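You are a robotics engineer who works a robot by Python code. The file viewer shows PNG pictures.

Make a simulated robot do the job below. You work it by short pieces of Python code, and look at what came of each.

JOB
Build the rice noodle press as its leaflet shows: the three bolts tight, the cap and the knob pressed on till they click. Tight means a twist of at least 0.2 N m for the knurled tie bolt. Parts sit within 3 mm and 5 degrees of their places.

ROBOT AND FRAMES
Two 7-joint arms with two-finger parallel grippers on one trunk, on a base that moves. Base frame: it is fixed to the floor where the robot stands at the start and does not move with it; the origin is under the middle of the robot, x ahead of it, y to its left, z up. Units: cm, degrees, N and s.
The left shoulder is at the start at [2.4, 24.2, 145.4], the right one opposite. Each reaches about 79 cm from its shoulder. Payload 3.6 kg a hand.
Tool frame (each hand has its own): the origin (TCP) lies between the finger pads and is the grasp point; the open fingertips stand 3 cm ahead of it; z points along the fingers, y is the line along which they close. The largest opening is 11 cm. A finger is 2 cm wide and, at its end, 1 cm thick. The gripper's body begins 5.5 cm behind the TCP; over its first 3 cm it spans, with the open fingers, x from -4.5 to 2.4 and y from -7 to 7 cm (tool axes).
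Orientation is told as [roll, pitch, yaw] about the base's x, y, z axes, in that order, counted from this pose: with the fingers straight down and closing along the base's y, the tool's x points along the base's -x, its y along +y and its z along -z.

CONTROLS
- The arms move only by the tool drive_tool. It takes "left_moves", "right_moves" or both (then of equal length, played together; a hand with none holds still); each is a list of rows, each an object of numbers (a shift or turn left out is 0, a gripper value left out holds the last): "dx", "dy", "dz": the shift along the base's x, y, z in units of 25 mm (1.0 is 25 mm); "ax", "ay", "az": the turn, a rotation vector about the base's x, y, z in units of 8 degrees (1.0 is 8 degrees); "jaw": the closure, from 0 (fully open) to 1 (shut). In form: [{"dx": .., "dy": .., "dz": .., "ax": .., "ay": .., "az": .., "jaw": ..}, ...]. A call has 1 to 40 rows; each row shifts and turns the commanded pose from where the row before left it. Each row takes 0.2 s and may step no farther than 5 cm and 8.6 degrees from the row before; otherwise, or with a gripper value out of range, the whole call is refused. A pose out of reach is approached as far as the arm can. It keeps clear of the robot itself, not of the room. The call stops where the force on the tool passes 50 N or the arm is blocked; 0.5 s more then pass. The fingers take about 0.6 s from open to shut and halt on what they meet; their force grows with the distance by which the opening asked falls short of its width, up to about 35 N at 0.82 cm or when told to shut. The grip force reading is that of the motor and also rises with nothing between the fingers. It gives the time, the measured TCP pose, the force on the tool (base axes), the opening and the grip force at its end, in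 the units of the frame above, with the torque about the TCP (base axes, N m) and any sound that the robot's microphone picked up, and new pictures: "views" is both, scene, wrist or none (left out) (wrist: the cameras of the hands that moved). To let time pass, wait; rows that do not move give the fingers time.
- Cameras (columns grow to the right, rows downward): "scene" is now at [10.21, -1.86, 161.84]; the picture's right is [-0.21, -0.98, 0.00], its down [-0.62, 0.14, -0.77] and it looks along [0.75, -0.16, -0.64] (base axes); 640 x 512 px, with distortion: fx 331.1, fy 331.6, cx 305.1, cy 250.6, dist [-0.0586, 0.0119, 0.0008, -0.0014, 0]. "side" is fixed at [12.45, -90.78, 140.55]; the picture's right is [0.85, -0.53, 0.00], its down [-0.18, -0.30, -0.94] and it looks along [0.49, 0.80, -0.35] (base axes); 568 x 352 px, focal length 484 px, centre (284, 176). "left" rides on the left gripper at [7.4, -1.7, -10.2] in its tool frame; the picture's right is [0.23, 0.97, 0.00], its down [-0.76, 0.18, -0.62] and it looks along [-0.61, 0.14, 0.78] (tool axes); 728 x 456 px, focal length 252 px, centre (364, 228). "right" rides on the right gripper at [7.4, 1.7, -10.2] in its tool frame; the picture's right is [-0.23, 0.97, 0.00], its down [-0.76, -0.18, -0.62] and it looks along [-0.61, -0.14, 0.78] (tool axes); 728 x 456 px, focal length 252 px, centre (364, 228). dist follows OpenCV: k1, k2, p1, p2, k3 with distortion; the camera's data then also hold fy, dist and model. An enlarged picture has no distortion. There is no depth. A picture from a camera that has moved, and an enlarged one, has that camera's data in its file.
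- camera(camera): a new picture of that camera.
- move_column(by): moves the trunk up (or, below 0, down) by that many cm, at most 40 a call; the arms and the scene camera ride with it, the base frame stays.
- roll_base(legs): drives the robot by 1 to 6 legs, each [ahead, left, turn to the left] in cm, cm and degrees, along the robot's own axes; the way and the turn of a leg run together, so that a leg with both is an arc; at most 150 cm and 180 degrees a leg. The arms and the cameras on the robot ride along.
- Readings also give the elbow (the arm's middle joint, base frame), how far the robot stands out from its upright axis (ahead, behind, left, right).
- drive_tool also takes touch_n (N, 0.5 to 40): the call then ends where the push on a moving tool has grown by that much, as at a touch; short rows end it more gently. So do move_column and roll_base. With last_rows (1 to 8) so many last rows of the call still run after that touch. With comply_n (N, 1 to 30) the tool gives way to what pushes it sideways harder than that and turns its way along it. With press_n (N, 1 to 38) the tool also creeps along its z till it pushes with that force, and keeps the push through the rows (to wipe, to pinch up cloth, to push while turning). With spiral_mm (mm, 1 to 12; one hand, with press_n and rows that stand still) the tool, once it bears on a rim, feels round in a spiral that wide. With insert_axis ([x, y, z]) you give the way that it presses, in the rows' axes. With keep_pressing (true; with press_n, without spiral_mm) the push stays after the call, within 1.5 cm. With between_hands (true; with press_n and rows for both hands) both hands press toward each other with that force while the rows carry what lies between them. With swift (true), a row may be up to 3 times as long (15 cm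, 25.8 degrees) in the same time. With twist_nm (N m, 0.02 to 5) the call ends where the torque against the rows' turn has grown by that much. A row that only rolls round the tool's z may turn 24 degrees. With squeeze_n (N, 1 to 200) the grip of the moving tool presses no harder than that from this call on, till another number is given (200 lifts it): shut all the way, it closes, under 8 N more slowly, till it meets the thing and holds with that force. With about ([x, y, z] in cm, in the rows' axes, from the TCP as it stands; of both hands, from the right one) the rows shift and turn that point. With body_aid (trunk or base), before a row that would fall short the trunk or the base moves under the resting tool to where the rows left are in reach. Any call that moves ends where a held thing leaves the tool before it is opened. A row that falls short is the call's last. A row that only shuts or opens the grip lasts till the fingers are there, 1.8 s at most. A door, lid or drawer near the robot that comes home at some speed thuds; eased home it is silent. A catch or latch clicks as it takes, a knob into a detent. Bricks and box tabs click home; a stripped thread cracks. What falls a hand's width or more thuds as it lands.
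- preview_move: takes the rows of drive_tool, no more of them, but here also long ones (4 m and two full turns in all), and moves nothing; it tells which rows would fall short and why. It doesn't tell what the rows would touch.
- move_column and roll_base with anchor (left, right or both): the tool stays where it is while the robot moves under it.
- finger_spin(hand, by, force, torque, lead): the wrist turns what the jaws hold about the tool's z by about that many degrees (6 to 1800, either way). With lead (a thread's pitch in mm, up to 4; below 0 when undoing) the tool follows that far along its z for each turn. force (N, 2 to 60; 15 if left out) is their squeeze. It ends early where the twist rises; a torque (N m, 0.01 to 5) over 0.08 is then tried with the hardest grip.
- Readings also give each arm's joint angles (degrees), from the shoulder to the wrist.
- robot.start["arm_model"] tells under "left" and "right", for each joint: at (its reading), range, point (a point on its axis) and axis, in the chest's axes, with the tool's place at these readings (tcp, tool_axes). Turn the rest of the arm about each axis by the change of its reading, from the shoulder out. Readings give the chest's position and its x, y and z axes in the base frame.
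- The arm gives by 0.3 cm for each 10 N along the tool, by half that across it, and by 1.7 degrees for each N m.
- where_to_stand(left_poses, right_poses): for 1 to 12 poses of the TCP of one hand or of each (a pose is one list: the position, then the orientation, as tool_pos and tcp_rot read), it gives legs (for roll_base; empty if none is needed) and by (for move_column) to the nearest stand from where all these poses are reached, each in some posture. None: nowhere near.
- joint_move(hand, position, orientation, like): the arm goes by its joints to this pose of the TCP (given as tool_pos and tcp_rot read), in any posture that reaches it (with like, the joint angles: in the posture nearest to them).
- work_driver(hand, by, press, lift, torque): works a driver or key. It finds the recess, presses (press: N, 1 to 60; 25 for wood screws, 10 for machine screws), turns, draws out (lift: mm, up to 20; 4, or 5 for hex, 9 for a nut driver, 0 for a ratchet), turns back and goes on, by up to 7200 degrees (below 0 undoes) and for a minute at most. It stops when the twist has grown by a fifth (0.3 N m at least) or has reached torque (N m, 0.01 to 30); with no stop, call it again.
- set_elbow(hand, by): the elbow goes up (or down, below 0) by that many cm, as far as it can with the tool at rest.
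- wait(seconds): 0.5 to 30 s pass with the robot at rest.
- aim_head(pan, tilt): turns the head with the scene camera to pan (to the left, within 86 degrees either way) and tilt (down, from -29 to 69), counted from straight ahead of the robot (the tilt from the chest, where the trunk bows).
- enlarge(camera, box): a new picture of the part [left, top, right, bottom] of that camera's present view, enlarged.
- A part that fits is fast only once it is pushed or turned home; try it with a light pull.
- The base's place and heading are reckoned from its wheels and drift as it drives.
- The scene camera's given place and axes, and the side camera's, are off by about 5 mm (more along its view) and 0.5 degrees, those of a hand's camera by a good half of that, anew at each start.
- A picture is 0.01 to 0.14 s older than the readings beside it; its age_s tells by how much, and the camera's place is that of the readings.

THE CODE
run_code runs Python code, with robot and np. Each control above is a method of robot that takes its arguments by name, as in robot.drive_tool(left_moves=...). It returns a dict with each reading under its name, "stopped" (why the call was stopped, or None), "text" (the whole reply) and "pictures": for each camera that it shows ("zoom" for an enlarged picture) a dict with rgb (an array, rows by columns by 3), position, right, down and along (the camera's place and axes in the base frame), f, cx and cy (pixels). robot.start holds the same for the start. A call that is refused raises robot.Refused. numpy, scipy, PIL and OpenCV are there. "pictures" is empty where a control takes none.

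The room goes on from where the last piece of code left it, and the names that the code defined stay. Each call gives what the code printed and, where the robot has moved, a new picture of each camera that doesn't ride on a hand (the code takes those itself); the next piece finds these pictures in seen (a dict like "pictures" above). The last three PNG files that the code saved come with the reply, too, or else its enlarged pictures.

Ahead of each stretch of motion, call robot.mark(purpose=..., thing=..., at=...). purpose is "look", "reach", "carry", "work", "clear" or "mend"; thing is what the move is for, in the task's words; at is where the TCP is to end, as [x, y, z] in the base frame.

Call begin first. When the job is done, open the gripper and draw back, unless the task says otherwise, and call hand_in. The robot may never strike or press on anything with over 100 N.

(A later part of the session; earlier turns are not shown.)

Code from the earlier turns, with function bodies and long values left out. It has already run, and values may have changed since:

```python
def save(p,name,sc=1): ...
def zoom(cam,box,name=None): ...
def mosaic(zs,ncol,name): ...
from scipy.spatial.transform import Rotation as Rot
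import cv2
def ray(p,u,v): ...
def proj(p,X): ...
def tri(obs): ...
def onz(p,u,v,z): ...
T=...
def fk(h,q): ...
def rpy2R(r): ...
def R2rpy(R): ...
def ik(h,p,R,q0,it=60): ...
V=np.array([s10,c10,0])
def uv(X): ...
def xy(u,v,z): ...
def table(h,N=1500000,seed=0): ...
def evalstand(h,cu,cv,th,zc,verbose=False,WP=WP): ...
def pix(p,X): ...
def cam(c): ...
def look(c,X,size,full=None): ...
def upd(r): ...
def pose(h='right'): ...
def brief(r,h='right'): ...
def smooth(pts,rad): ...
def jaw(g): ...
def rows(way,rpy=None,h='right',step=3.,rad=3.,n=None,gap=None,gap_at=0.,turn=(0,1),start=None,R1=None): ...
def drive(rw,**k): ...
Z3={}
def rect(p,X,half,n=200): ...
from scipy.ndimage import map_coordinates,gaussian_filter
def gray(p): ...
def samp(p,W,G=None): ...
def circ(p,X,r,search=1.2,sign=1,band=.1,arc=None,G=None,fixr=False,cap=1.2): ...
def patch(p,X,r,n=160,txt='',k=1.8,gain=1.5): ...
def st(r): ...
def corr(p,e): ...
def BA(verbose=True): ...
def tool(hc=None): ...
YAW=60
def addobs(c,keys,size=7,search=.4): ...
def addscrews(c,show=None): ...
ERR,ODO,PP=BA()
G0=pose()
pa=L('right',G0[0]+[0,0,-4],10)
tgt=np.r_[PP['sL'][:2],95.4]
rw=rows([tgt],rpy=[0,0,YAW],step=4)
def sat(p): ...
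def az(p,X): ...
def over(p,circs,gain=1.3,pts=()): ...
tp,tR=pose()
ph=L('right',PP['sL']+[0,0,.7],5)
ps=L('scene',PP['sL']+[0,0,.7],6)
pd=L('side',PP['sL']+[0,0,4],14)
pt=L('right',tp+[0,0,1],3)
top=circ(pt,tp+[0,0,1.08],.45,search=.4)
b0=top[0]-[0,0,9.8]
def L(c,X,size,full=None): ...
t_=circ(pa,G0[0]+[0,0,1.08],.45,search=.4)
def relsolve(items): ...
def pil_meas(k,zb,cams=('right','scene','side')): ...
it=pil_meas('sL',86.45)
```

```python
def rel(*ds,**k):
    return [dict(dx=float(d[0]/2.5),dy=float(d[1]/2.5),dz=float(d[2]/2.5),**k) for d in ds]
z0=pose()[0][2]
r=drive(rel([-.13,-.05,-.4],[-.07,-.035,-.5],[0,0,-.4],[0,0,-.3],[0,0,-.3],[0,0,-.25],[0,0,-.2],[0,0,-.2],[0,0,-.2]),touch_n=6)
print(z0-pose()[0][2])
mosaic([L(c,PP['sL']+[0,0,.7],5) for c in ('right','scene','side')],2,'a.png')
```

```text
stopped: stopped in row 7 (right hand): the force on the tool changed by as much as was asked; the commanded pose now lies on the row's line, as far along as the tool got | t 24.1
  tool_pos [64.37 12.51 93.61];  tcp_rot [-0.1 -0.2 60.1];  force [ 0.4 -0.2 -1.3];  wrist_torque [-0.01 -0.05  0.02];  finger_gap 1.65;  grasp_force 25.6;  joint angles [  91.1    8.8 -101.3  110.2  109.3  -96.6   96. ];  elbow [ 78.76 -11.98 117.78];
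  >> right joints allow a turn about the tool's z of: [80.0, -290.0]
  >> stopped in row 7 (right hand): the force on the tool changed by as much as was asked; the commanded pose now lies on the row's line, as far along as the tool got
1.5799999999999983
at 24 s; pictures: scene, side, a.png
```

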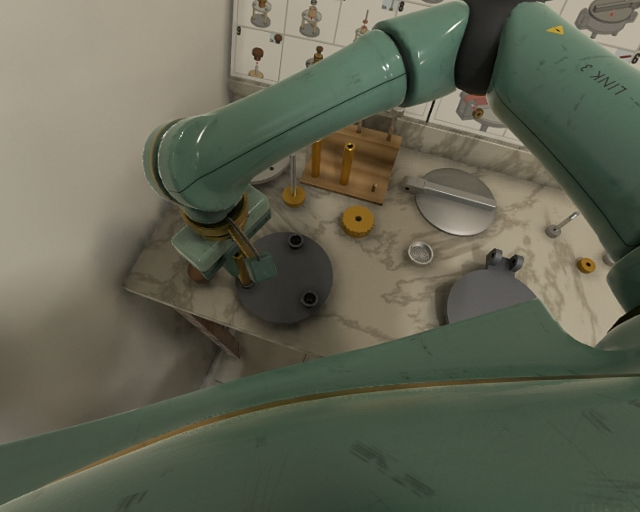

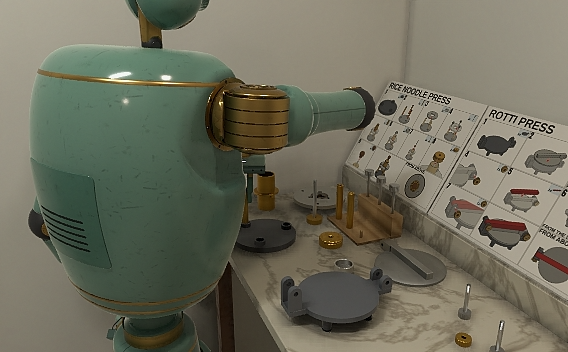

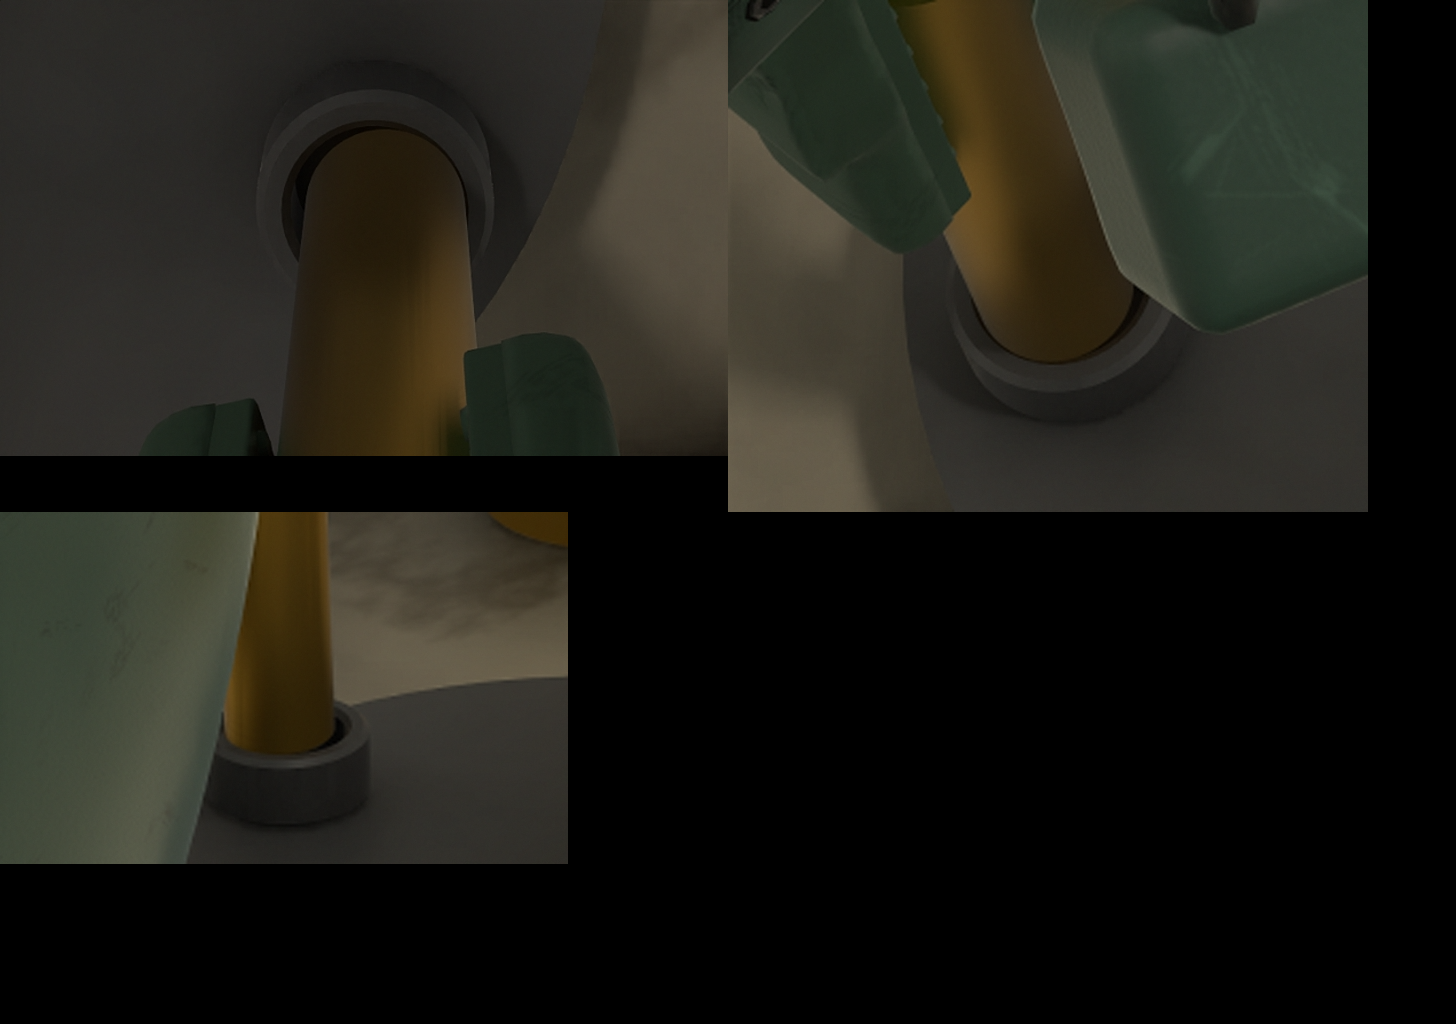

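```python
ims=[]
for c in ('right','scene'):
    p_=L(c,PP['sL'],4); a=az(p_,PP['sL'])
    s_=circ(p_,PP['sL']+[0,0,.1],1.055,search=.3,arc=[(a-100,a+100)],fixr=True,cap=.4,band=.05)
    b_=circ(p_,np.r_[PP['sL'][:2],84.95],.9,search=.4,arc=[(a-80,a+80)],sign=-1,G=sat(p_),fixr=True)
    print(c,s_,b_,b_[0]-s_[0]); ims.append(over(p_,[s_[:2],b_[:2]],gain=2.2))
mosaic(ims,2,'a.png')
```

```text
right (array([64.514, 12.667, 84.962]), 1.055, 0.004743147436457429) (array([64.509, 12.511, 84.95 ]), 0.9, 0.015260409241770634) [-0.005 -0.156 -0.012]
scene (array([64.546, 12.53 , 84.962]), 1.055, 0.00402068320792226) (array([64.397, 12.54 , 84.95 ]), 0.9, 0.005782065359911548) [-0.149  0.01  -0.012]
at 24 s; pictures: a.png
```

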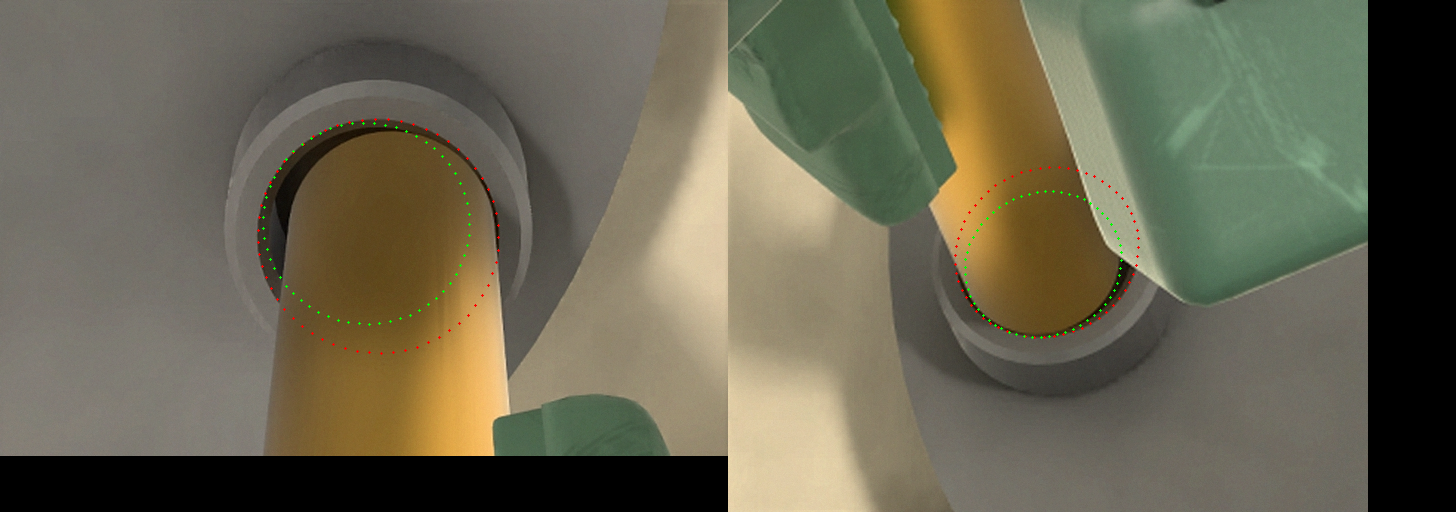

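```python
r=drive(rel([.09,-.04,0],[0,0,-.15],[0,0,-.25],[0,0,-.25],[0,0,-.2],[0,0,-.2],[0,0,-.15]),touch_n=6)
print(z0-pose()[0][2])
mosaic([over(L(c,PP['sL']+[0,0,.3],4),[],2) for c in ('right','scene','side')],2,'a.png')
```

```text
stopped: None | t 25.8
  tool_pos [64.38 12.38 92.63];  tcp_rot [-0.1 -0.1 60.1];  force [-0.5 -0.9  4.4];  wrist_torque [-0.09  0.06  0.  ];  finger_gap 1.65;  grasp_force 25.9;  joint angles [  89.8    8.7 -102.   109.3  107.8  -96.1   95.2];  elbow [ 78.62 -11.83 117.22];
  >> right joints allow a turn about the tool's z of: [80.0, -280.0]
2.5600000000000023
at 26 s; pictures: scene, side, a.png
```

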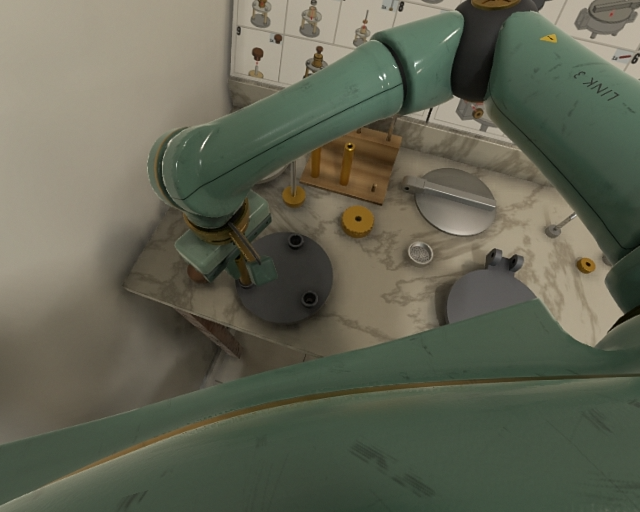

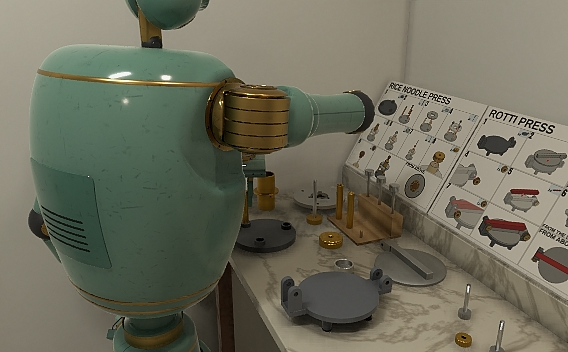

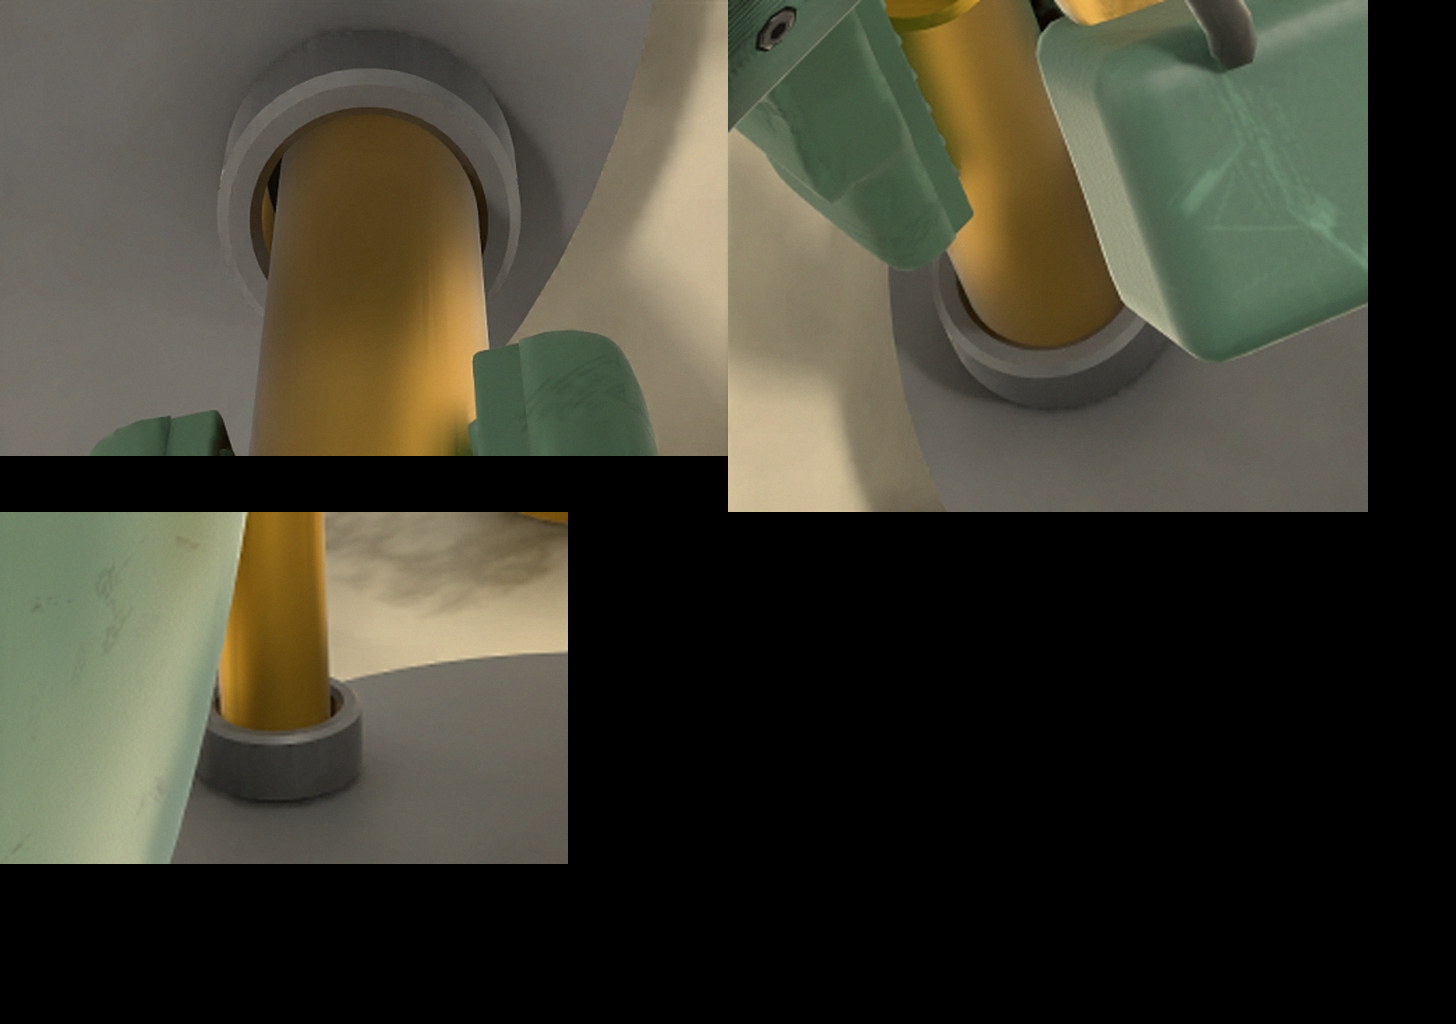

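```python
CMD={'p':np.array([64.47,12.40,92.47]),'R':rpy2R([0,0,60])}
def cmd(): return CMD['p'].copy(),CMD['R'].copy()
def tcp2():
    p=cam('right'); tp,tR=pose(); return (tp+p['position']-tR@[7.4,1.7,-10.2])/2
def drive(rw,quiet=False,**k):
    r=upd(robot.drive_tool(right_moves=rw,**k))
    if not quiet or r['stopped']: brief(r)
    for w in rw:
        CMD['p']=CMD['p']+2.5*np.array([w.get(a,0) for a in ('dx','dy','dz')])
        CMD['R']=Rot.from_rotvec(np.radians(8*np.array([w.get(a,0) for a in ('ax','ay','az')]))).as_matrix()@CMD['R']
    m=tcp2()
    if r['stopped'] or any(a in k for a in ('press_n','about','comply_n')) or np.linalg.norm(m-CMD['p'])>.6:
        print('  cmd',CMD['p'],'-> meas',m); CMD['p']=m
    elif np.linalg.norm(r['right_force'][:2])<2 and r['right_force'][2]<2: CMD['p']=.7*CMD['p']+.3*m
    return r
def go(way,yaw=None,kw={},**k):
    R1=None
    if yaw is not None: R1=Rot.from_euler('z',yaw-R2rpy(CMD['R'])[2],degrees=True).as_matrix()@CMD['R']
    return drive(rows(way,start=cmd(),R1=k.pop('R1',R1),**k),**kw)
robot.mark(purpose='clear',thing='pillar',at=[64.5,12.4,98.5])
drive([dict(jaw=jaw(3.6))])
robot.mark(purpose='reach',thing='pillar',at=[88.4,-1.1,91.8])
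P2=PP['p2']
go([np.r_[cmd()[0][:2],99],np.r_[P2[:2],99],np.r_[P2[:2],91.8]],step=4,rad=2)
p=L('right',P2,4); C,rr,e=circ(p,P2,.455,search=.4); print(C,rr,e,'rel',C-(p['raw']['position']-pose()[1]@[7.4,1.7,-10.2]))
ps=L('scene',PP['sL']+[0,0,5],12); t_=circ(ps,PP['sL']+[0,0,8.85],.455,search=.5); print(t_)
mosaic([p,over(ps,[t_[:2]])],2,'a.png')
```

```text
stopped: None | t 26.9
  tool_pos [64.34 12.39 92.6 ];  tcp_rot [ 0.  -0.2 60.1];  force [1.  0.  0.5];  wrist_torque [ 0.    0.01 -0.02];  finger_gap 3.67;  grasp_force 0.0;  joint angles [  89.7    8.7 -102.   109.3  107.6  -95.9   95.2];  elbow [ 78.58 -12.06 117.04];
  >> right joints allow a turn about the tool's z of: [80.0, -280.0]
stopped: None | t 30.1
  tool_pos [88.28 -1.13 91.57];  tcp_rot [ 0.  -0.1 60.2];  force [ 0.4 -0.4  0. ];  wrist_torque [ 0.01  0.05 -0.02];  finger_gap 3.67;  grasp_force 0.1;  joint angles [ 84.8  39.  -92.4  92.9 109.1 -96.3  47.9];  elbow [ 80.19 -28.67 116.06];
  >> right joints allow a turn about the tool's z of: [130.0, -230.0]
[88.512 -0.962 92.777] 0.4619632547202259 0.005440057355544564 rel [0.09  0.066 0.994]
(array([64.463, 12.589, 93.712]), np.float64(0.4670598809463629), 0.01050187651246226)
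at 30 s; pictures: scene, side, a.png
```

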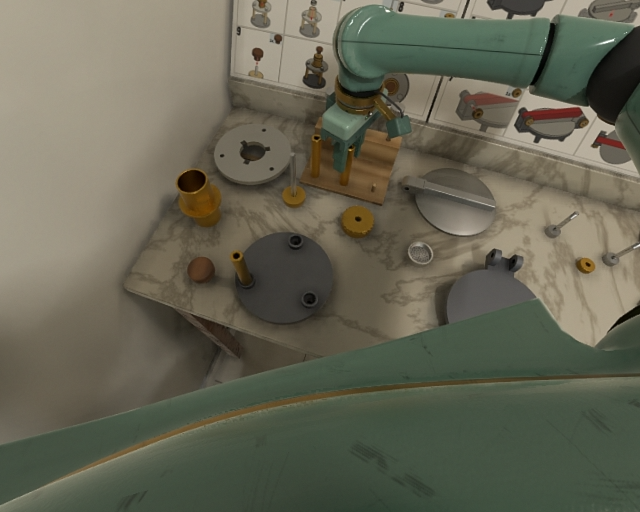

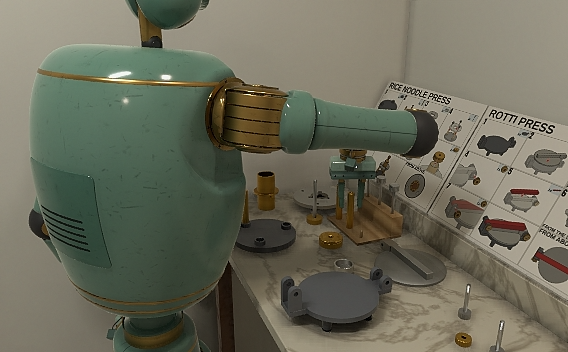

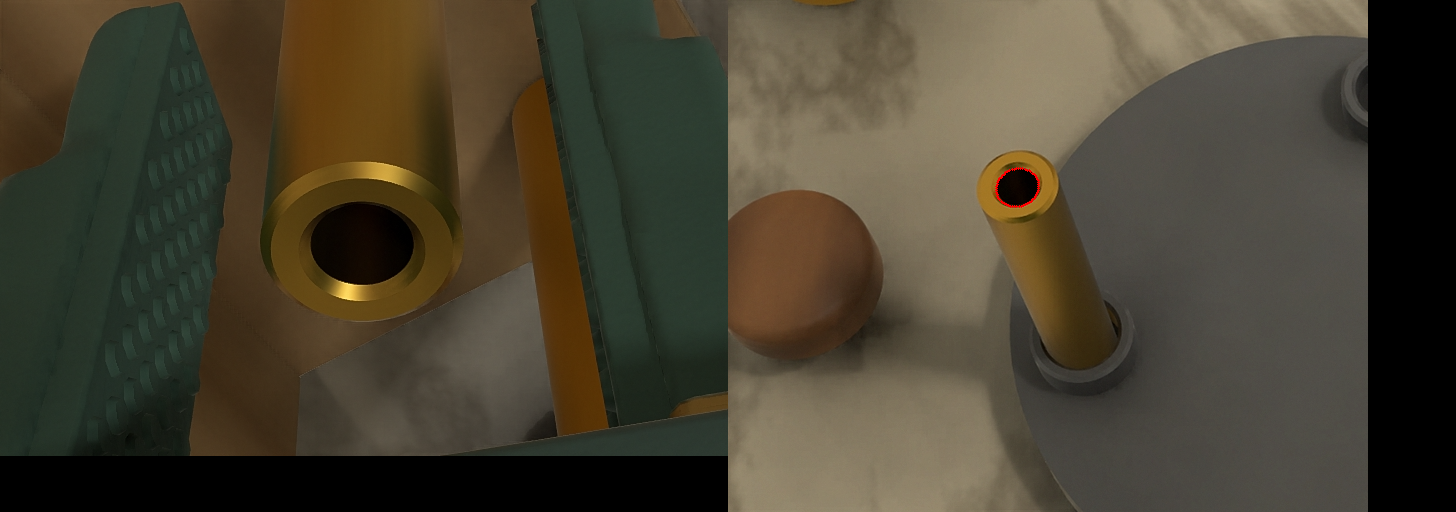

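```python
drive([dict(jaw=1.0)],squeeze_n=30)
robot.mark(purpose='carry',thing='pillar',at=[63,1.9,92.7])
s=PP['sR']-[.09,.06,0]
way=[np.r_[cmd()[0][:2],97],np.r_[s[:2],97],np.r_[s[:2],94.7]]
print(robot.preview_move(right_moves=rows(way,start=cmd(),step=4,rad=2))['text'])
go(way,step=3.5,rad=[2,1.5])
it=pil_meas('sR',tcp2()[2]-8.78); d=relsolve(it); print(d)
```

```text
stopped: None | t 31.3
  tool_pos [88.23 -1.14 91.58];  tcp_rot [ 0.  -0.2 60.3];  force [ 1.5 -0.5  0.7];  wrist_torque [ 0.   -0.08  0.01];  finger_gap 1.64;  grasp_force 26.5;  joint angles [ 84.8  39.  -92.5  93.1 109.  -96.3  48.1];  elbow [ 80.19 -28.67 116.06];
  >> right joints allow a turn about the tool's z of: [130.0, -230.0]
every row is in reach
stopped: None | t 34.1
  tool_pos [62.95  1.92 94.82];  tcp_rot [ 0.1 -0.1 60.1];  force [-1.   0.3 -1.5];  wrist_torque [0.   0.   0.02];  finger_gap 1.64;  grasp_force 26.6;  joint angles [  92.3   24.6 -103.4  133.5  106.2  -98.3  104.2];  elbow [ 80.7  -20.65 118.65];
  >> right joints allow a turn about the tool's z of: [20.0, -300.0]
right [63.092  2.113 84.841] 0.001 [63.093  2.146 86.045] 0.005 rel [0.001 0.033 1.204]
scene [62.992  1.902 84.841] 0.0 [62.956  1.968 86.045] 0.005 rel [-0.036  0.065  1.204]
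side [63.013  1.913 84.841] 0.009 [62.952  1.826 86.045] 0.016 rel [-0.06  -0.088  1.204]
[0.019 0.063 1.105]
at 34 s; pictures: scene, side, a.png
```

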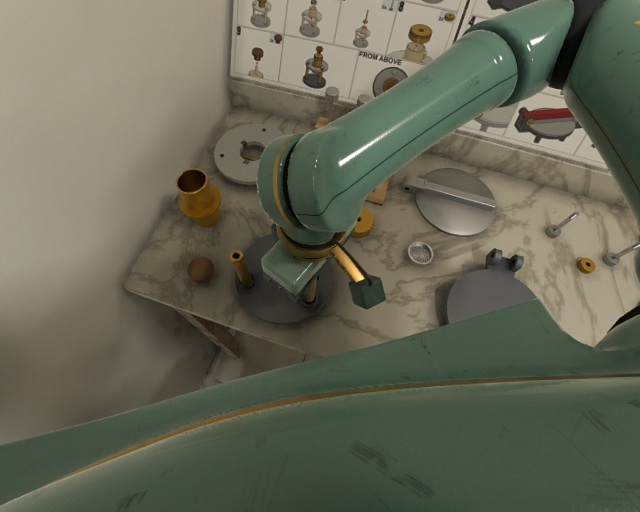

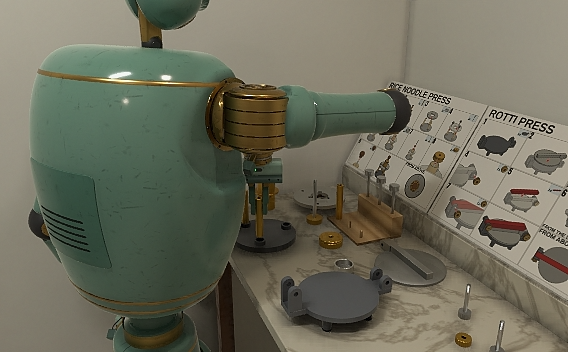

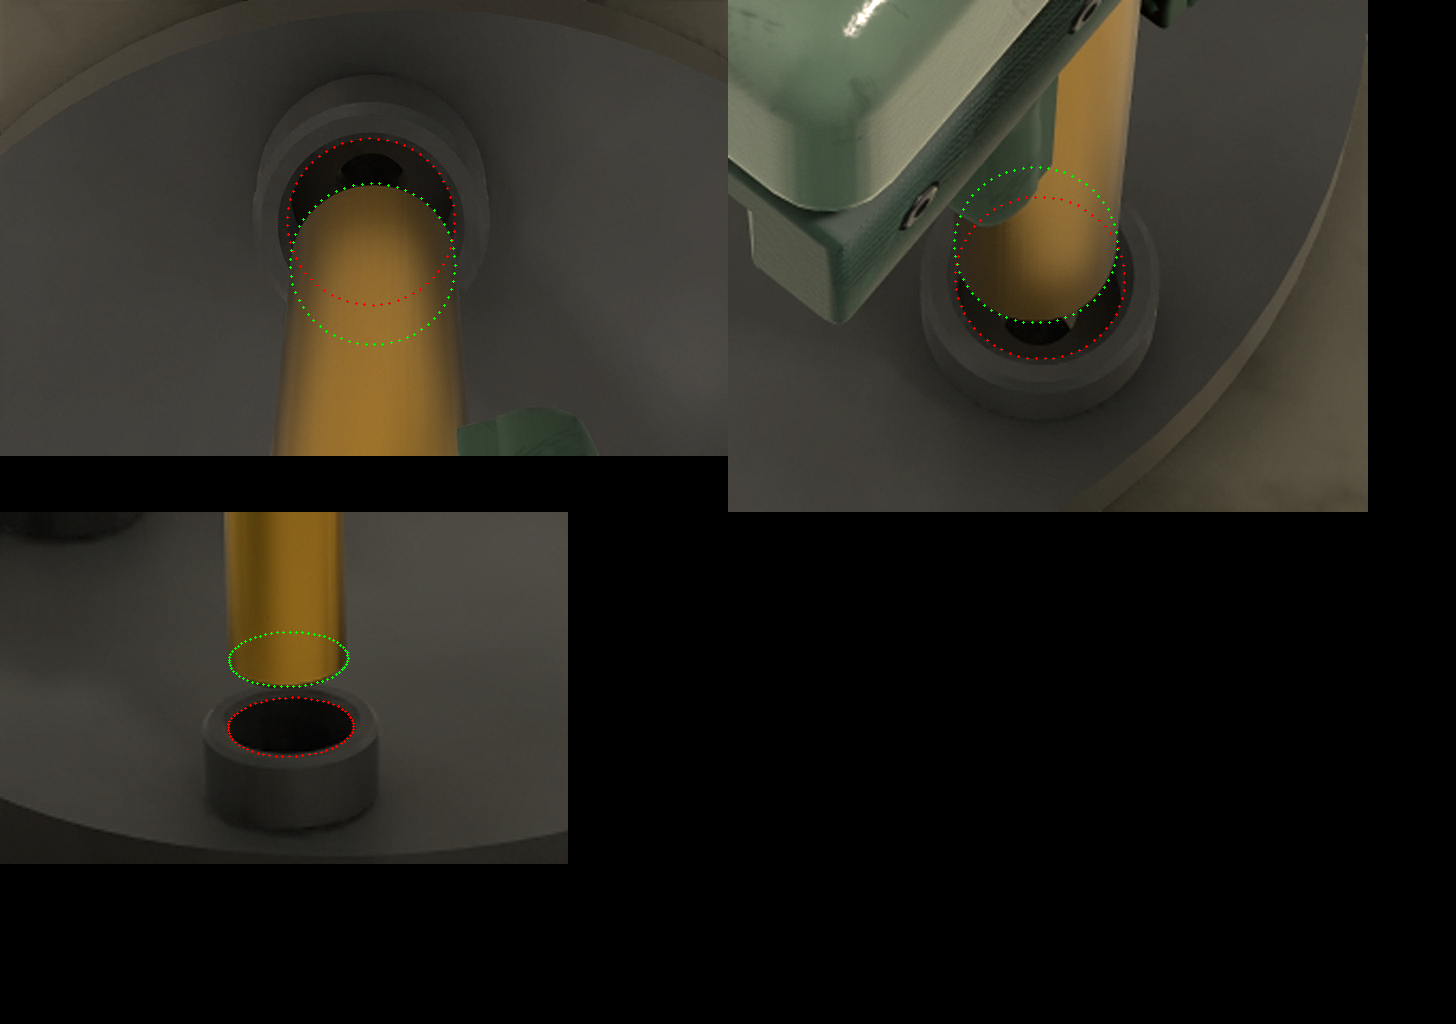

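```python
z0=tcp2()[2]
r=drive(rel([-d[0],-d[1],-.4],[0,0,-.4],[0,0,-.35],[0,0,-.3],[0,0,-.3],[0,0,-.25],[0,0,-.2]),touch_n=8)
print(z0-tcp2()[2])
mosaic([over(L(c,PP['sR']+[0,0,.3],4),[],2) for c in ('right','side')],2,'a.png')
```

```text
stopped: stopped in row 7 (right hand): the force on the tool changed by as much as was asked; the commanded pose now lies on the row's line, as far along as the tool got | t 36.4
  tool_pos [62.97  1.81 92.69];  tcp_rot [ 0.  -0.1 60.2];  force [-0.3 -0.7 -1. ];  wrist_torque [ 0.    0.02 -0.02];  finger_gap 1.64;  grasp_force 25.7;  joint angles [  88.4   24.7 -104.3  132.3  102.3  -98.7  103.8];  elbow [ 80.49 -20.56 116.58];
  >> right joints allow a turn about the tool's z of: [70.0, -300.0]
  >> stopped in row 7 (right hand): the force on the tool changed by as much as was asked; the commanded pose now lies on the row's line, as far along as the tool got
  cmd [62.915  1.825 92.537] -> meas [62.956  1.821 92.731]
2.0935242408789208
at 36 s; pictures: scene, side, a.png
```

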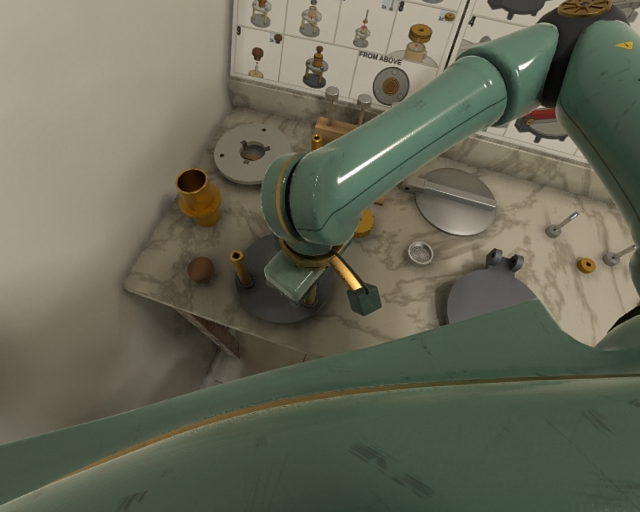

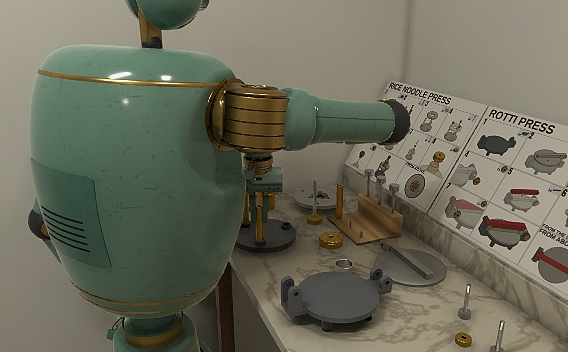

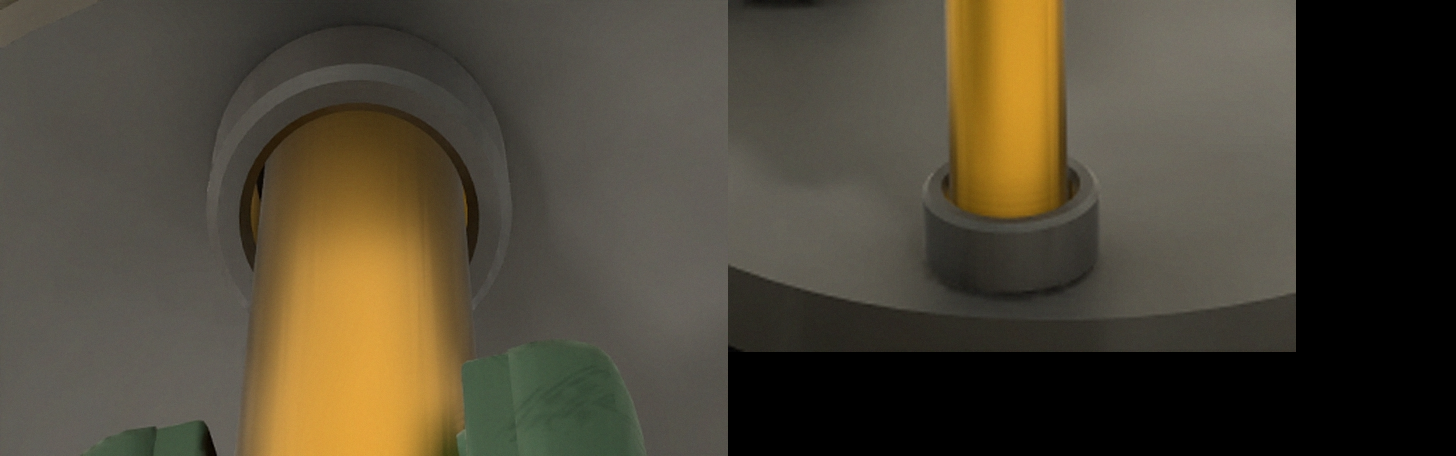

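```python
robot.mark(purpose='clear',thing='pillar',at=[63,1.8,99.5])
drive([dict(jaw=jaw(3.6))],quiet=True)
robot.mark(purpose='reach',thing='pillar',at=[89.4,4.8,91.8])
P1=PP['p1']
r=go([np.r_[cmd()[0][:2],99.5],np.r_[P1[:2],99.5],np.r_[P1[:2],91.8]],step=4,rad=2)
p=L('right',P1,4); C,rr,e=circ(p,P1,.455,search=.4); off=C-(p['raw']['position']-pose()[1]@[7.4,1.7,-10.2]); print(C,rr,e,'rel',off)
if r['stopped'] is None and np.linalg.norm(off[:2])<.3:
    drive([dict(jaw=1.0)],squeeze_n=30)
    robot.mark(purpose='carry',thing='pillar',at=[73,5.9,92.7])
    s=PP['sF']-[.09,.08,0]
    go([np.r_[cmd()[0][:2],97.3],[82,2,97.3],np.r_[s[:2],97],np.r_[s[:2],94.7]],step=3,rad=[1.8,4,1.5])
    it=pil_meas('sF',tcp2()[2]-8.85); d=relsolve(it); print(d)
```

```text
stopped: None | t 39.7
  tool_pos [89.31  4.98 91.8 ];  tcp_rot [ 0.   0.  60.2];  force [ 0.2  0.1 -0.4];  wrist_torque [ 0.   -0.02  0.01];  finger_gap 3.63;  grasp_force 0.1;  joint angles [ 84.6  27.7 -90.8  80.5 110.3 -98.1  47.3];  elbow [ 80.47 -22.19 115.12];
  >> right joints allow a turn about the tool's z of: [130.0, -220.0]
[89.498  5.041 92.785] 0.46026174825353267 0.005172198069026052 rel [0.076 0.015 0.965]
stopped: None | t 41.5
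  tool_pos [89.38  5.07 91.79];  tcp_rot [ 0.   0.  60.1];  force [-0.1 -0.7 -1.1];  wrist_torque [0.01 0.01 0.03];  finger_gap 1.66;  grasp_force 26.6;  joint angles [ 84.7  27.7 -90.8  80.6 110.4 -98.3  47.5];  elbow [ 80.47 -22.19 115.12];
  >> right joints allow a turn about the tool's z of: [130.0, -220.0]
stopped: None | t 44.1
  tool_pos [72.95  5.71 94.48];  tcp_rot [ 0.1  0.  60.1];  force [-0.4  0.3 -2. ];  wrist_torque [0.01 0.02 0.03];  finger_gap 1.66;  grasp_force 26.9;  joint angles [  89.6   27.3  -97.   114.   110.7 -100.1   82.3];  elbow [ 80.8  -21.85 117.35];
  >> right joints allow a turn about the tool's z of: [100.0, -280.0]
right [73.088  6.068 84.855] 0.01 [72.994  5.899 85.734] 0.005 rel [-0.094 -0.169  0.878]
scene [72.912  5.834 84.855] 0.014 [72.854  5.645 85.734] 0.005 rel [-0.059 -0.189  0.878]
side [72.997  5.89  84.855] 0.015 [72.914  5.643 85.734] 0.039 rel [-0.083 -0.247  0.878]
[-0.127 -0.204  1.006]
at 44 s; pictures: scene, side, a.png
```

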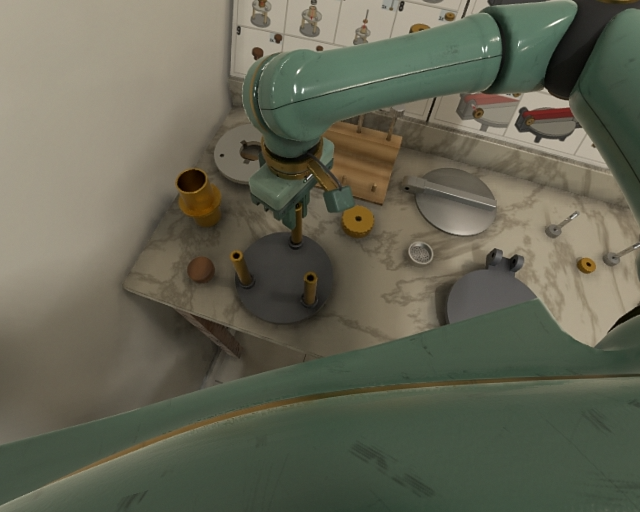

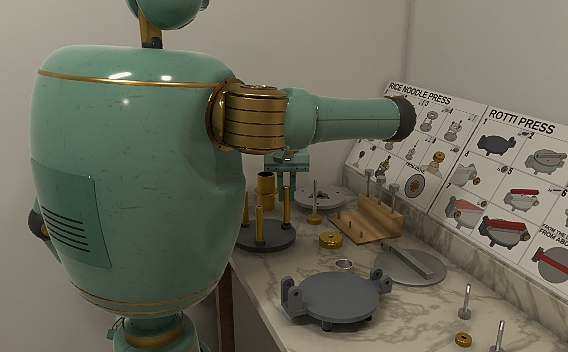

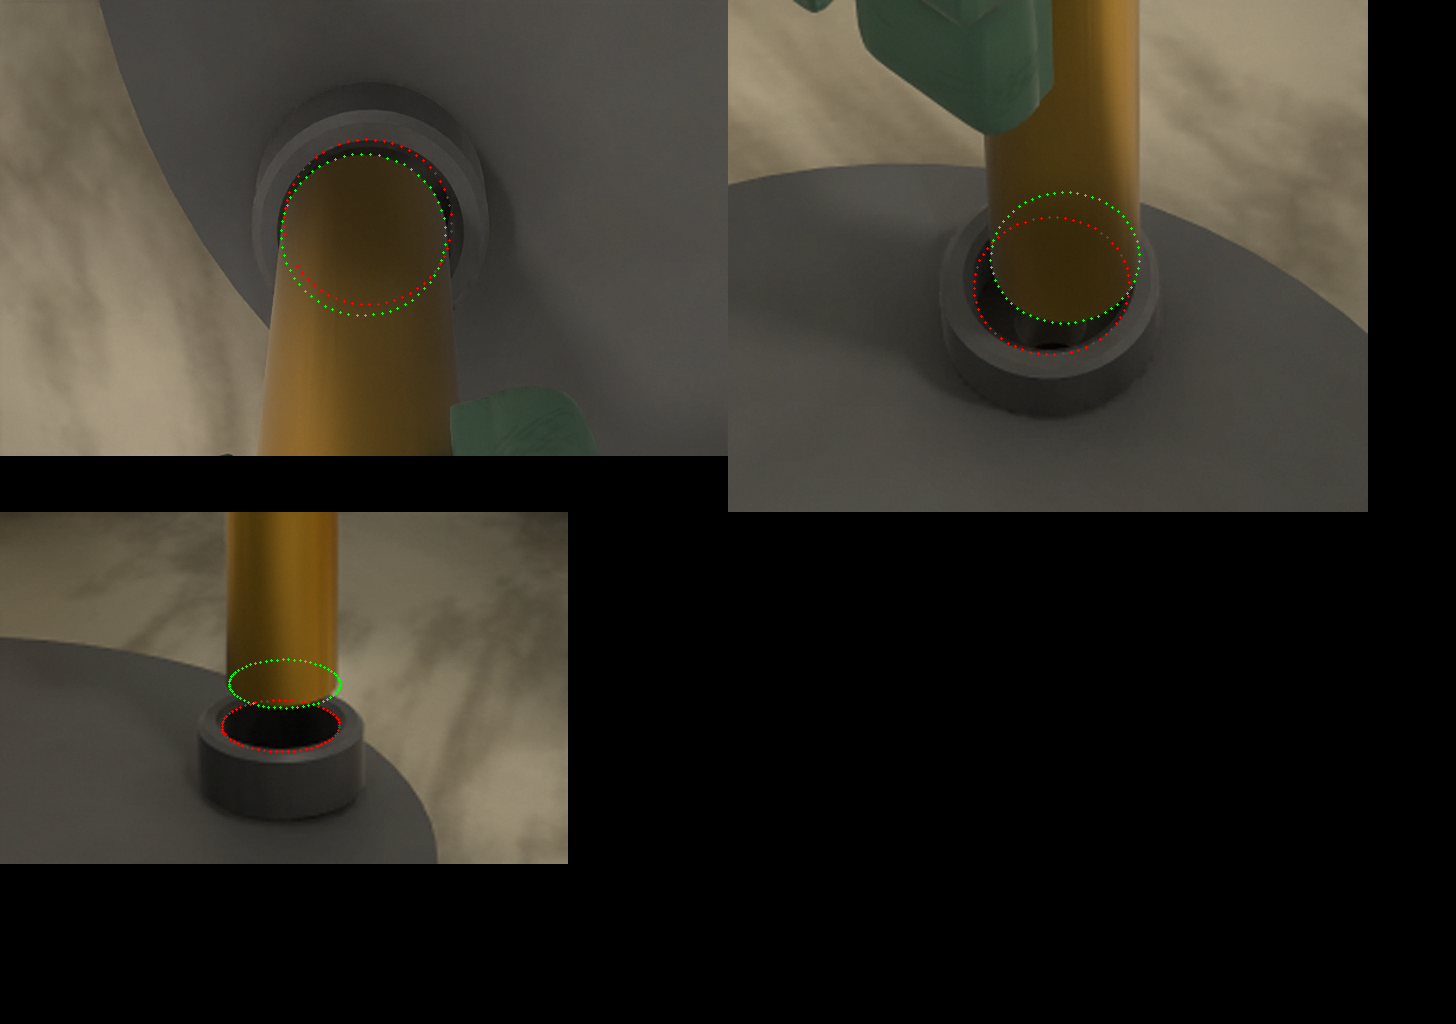

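```python
z0=tcp2()[2]
r=drive(rel([.12,.21,-.15],[0,0,-.35],[0,0,-.35],[0,0,-.35],[0,0,-.3],[0,0,-.25],[0,0,-.25]),touch_n=8)
print(z0-tcp2()[2])
mosaic([over(L(c,PP['sF']+[0,0,.3],4),[],2) for c in ('right','side')],2,'a.png')
PC=(PP['hL']+PP['hR']+PP['hF'])/3; print(PC)
mosaic([over(L('side',PC+[0,0,-1],9),[],2.2),over(L('side',PC+[0,0,-2.2]-3*V,4),[],3)],2,'b.png')
p=corr(Z3['scene','plate'],ERR['scene']); save(np.clip(rect(p,PC,10,900)*1.7,0,255).astype(np.uint8),'c.png')
```

```text
stopped: None | t 45.9
  tool_pos [72.99  5.89 92.76];  tcp_rot [ 0.1  0.  60.1];  force [-0.6 -0.1 -1.2];  wrist_torque [0.   0.   0.04];  finger_gap 1.66;  grasp_force 26.0;  joint angles [ 87.2  26.8 -97.6 112.5 107.6 -98.8  81.3];  elbow [ 80.73 -21.53 116.27];
  >> right joints allow a turn about the tool's z of: [100.0, -280.0]
1.8599999999999994
[92.053 18.08  84.546]
at 46 s; pictures: scene, side, a.png, b.png, c.png
```

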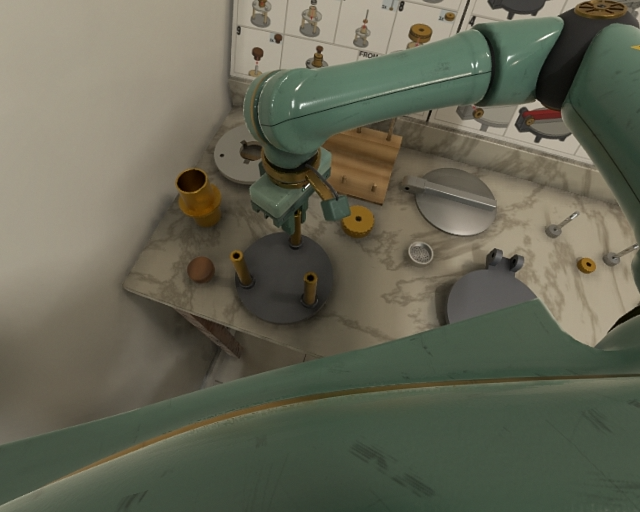

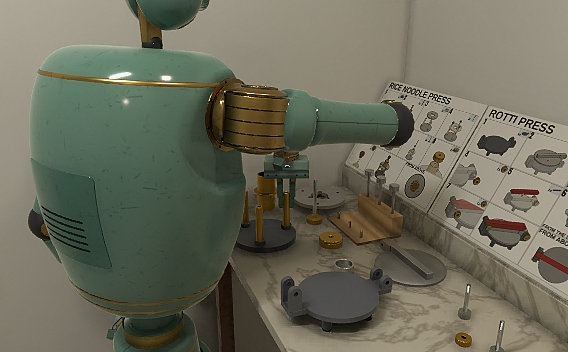

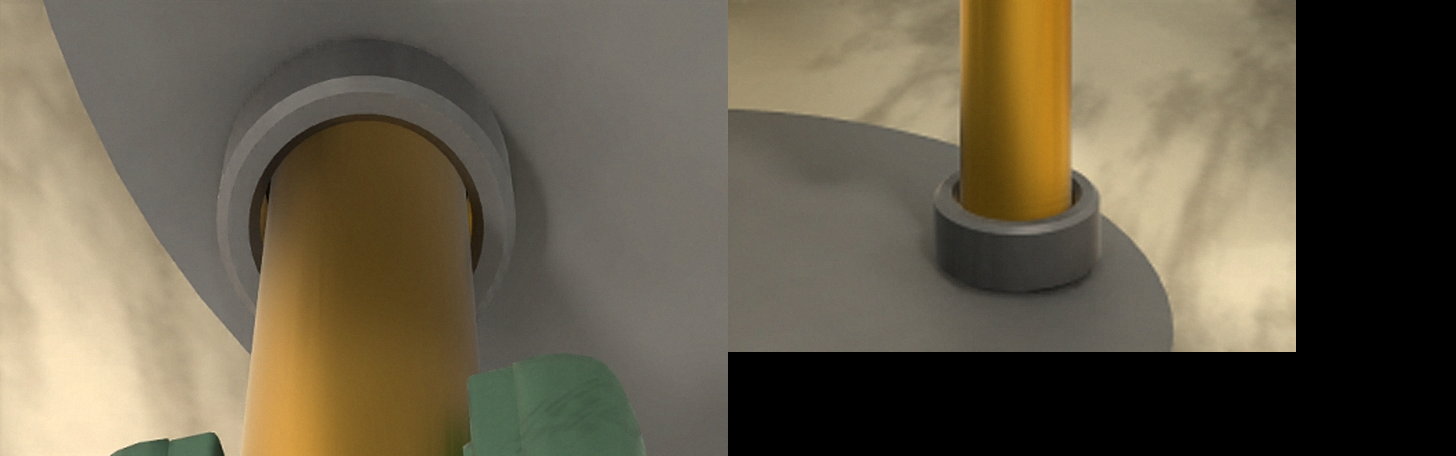

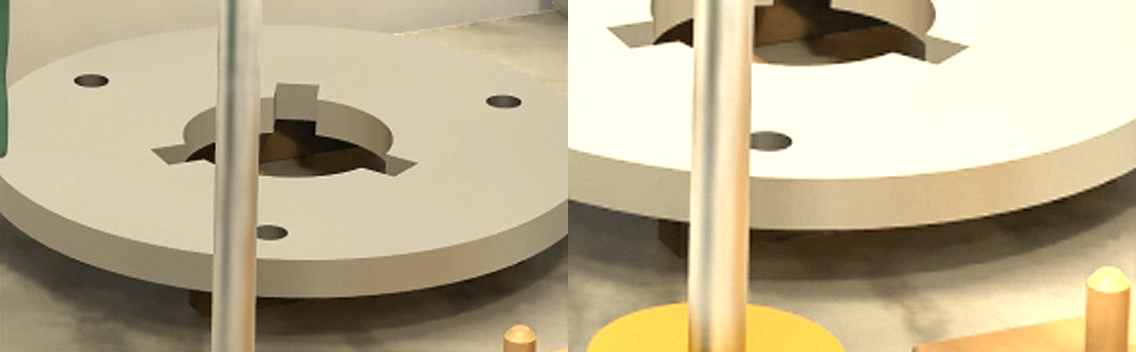

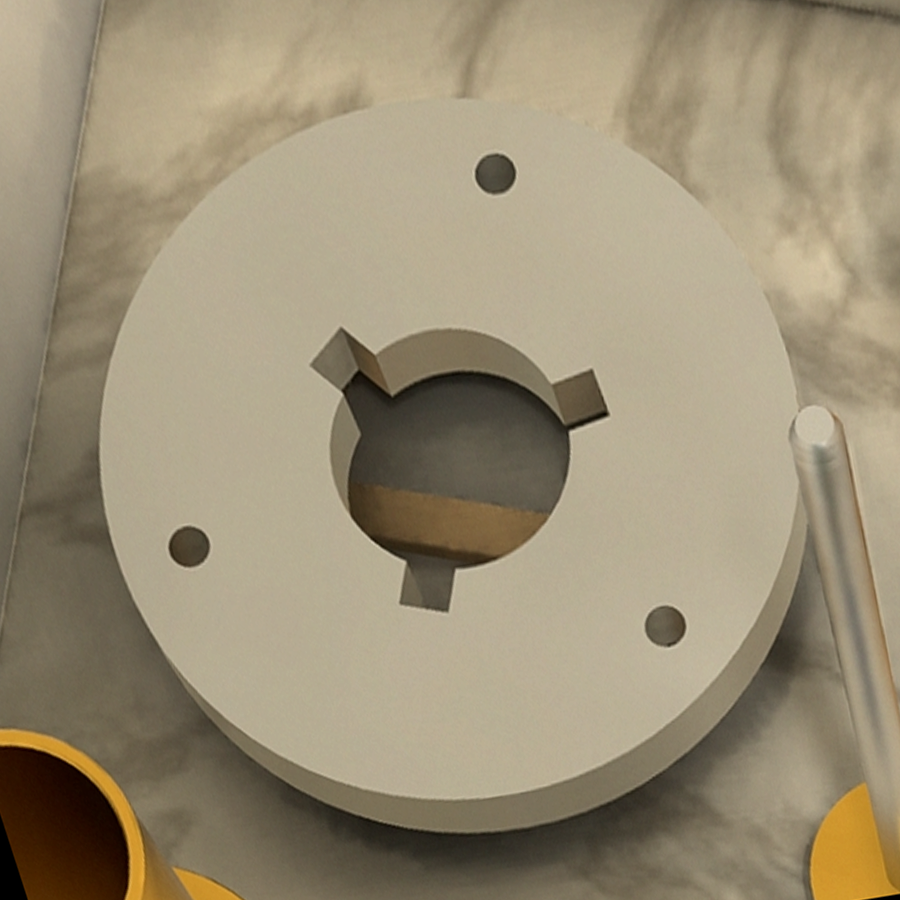

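```python
def dirv(a): return np.array([np.cos(np.radians(a)),np.sin(np.radians(a)),0])
def azm(d): return np.degrees(np.arctan2(d[1],d[0]))
BC=(PP['sF']+PP['sL']+PP['sR'])/3
print(BC,[azm(PP[k]-BC).round(2) for k in ('sF','sL','sR')],[azm(PP[k]-PC).round(2) for k in ('hF','hL','hR')])
GP=PC+5.13*dirv(-129.4)
way=[np.r_[cmd()[0][:2],100],np.r_[GP[:2],100],np.r_[GP[:2],86.6]]
rw=rows(way,start=cmd(),rpy=[0,0,140.6],step=4,rad=2,turn=(.15,.7)); print(len(rw),robot.preview_move(right_moves=rw)['text'])
def Lraw(p,c,pre):
    q=corr(p,ERR[c])
    if pre:
        Ro=Rot.from_rotvec(np.radians(ODO[3:])).as_matrix(); c0=np.array([34,-3,0]); q['position']=Ro.T@(q['position']-c0-ODO[:3])+c0
        for a in ('right','down','along'): q[a]=Ro.T@q[a]
    return q
for k in ('bolt1','bolt2','bolt3','bolt3hole','rod','pil3bot'):
    (a,u1,v1),(b,u2,v2)=T[k]; print(k,tri([(Lraw(a,'scene',1),u1,v1),(Lraw(b,'side',1),u2,v2)]))
tp,tR=pose()
cc=tp+tR@[8.5,2,-11]
a=L('scene',cc,14); b=L('side',cc,14)
mosaic([over(p_,[],pts=[tp+tR@[7.4,1.7,-10.2],tp+tR@[11,2.5,-10.2],tp+tR@[7.4,1.7,-8]]) for p_ in (a,b)],2,'a.png')
```

```text
[66.854  6.769 84.853] [np.float64(-8.25), np.float64(111.72), np.float64(-128.34)] [np.float64(-9.68), np.float64(110.03), np.float64(-129.39)]
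21 every row is in reach
bolt1 (array([98.154,  3.378, 95.916]), [0.05, 0.05])
bolt2 (array([97.151, -2.534, 95.954]), [0.02, 0.02])
bolt3 (array([96.144, -8.462, 95.939]), [0.04, 0.04])
bolt3hole (array([96.184, -8.448, 88.132]), [0.02, 0.02])
rod (array([83.407,  8.027, 94.586]), [0.02, 0.02])
pil3bot (array([87.404, -7.014, 82.949]), [0.03, 0.03])
at 46 s; pictures: scene, side, a.png
```

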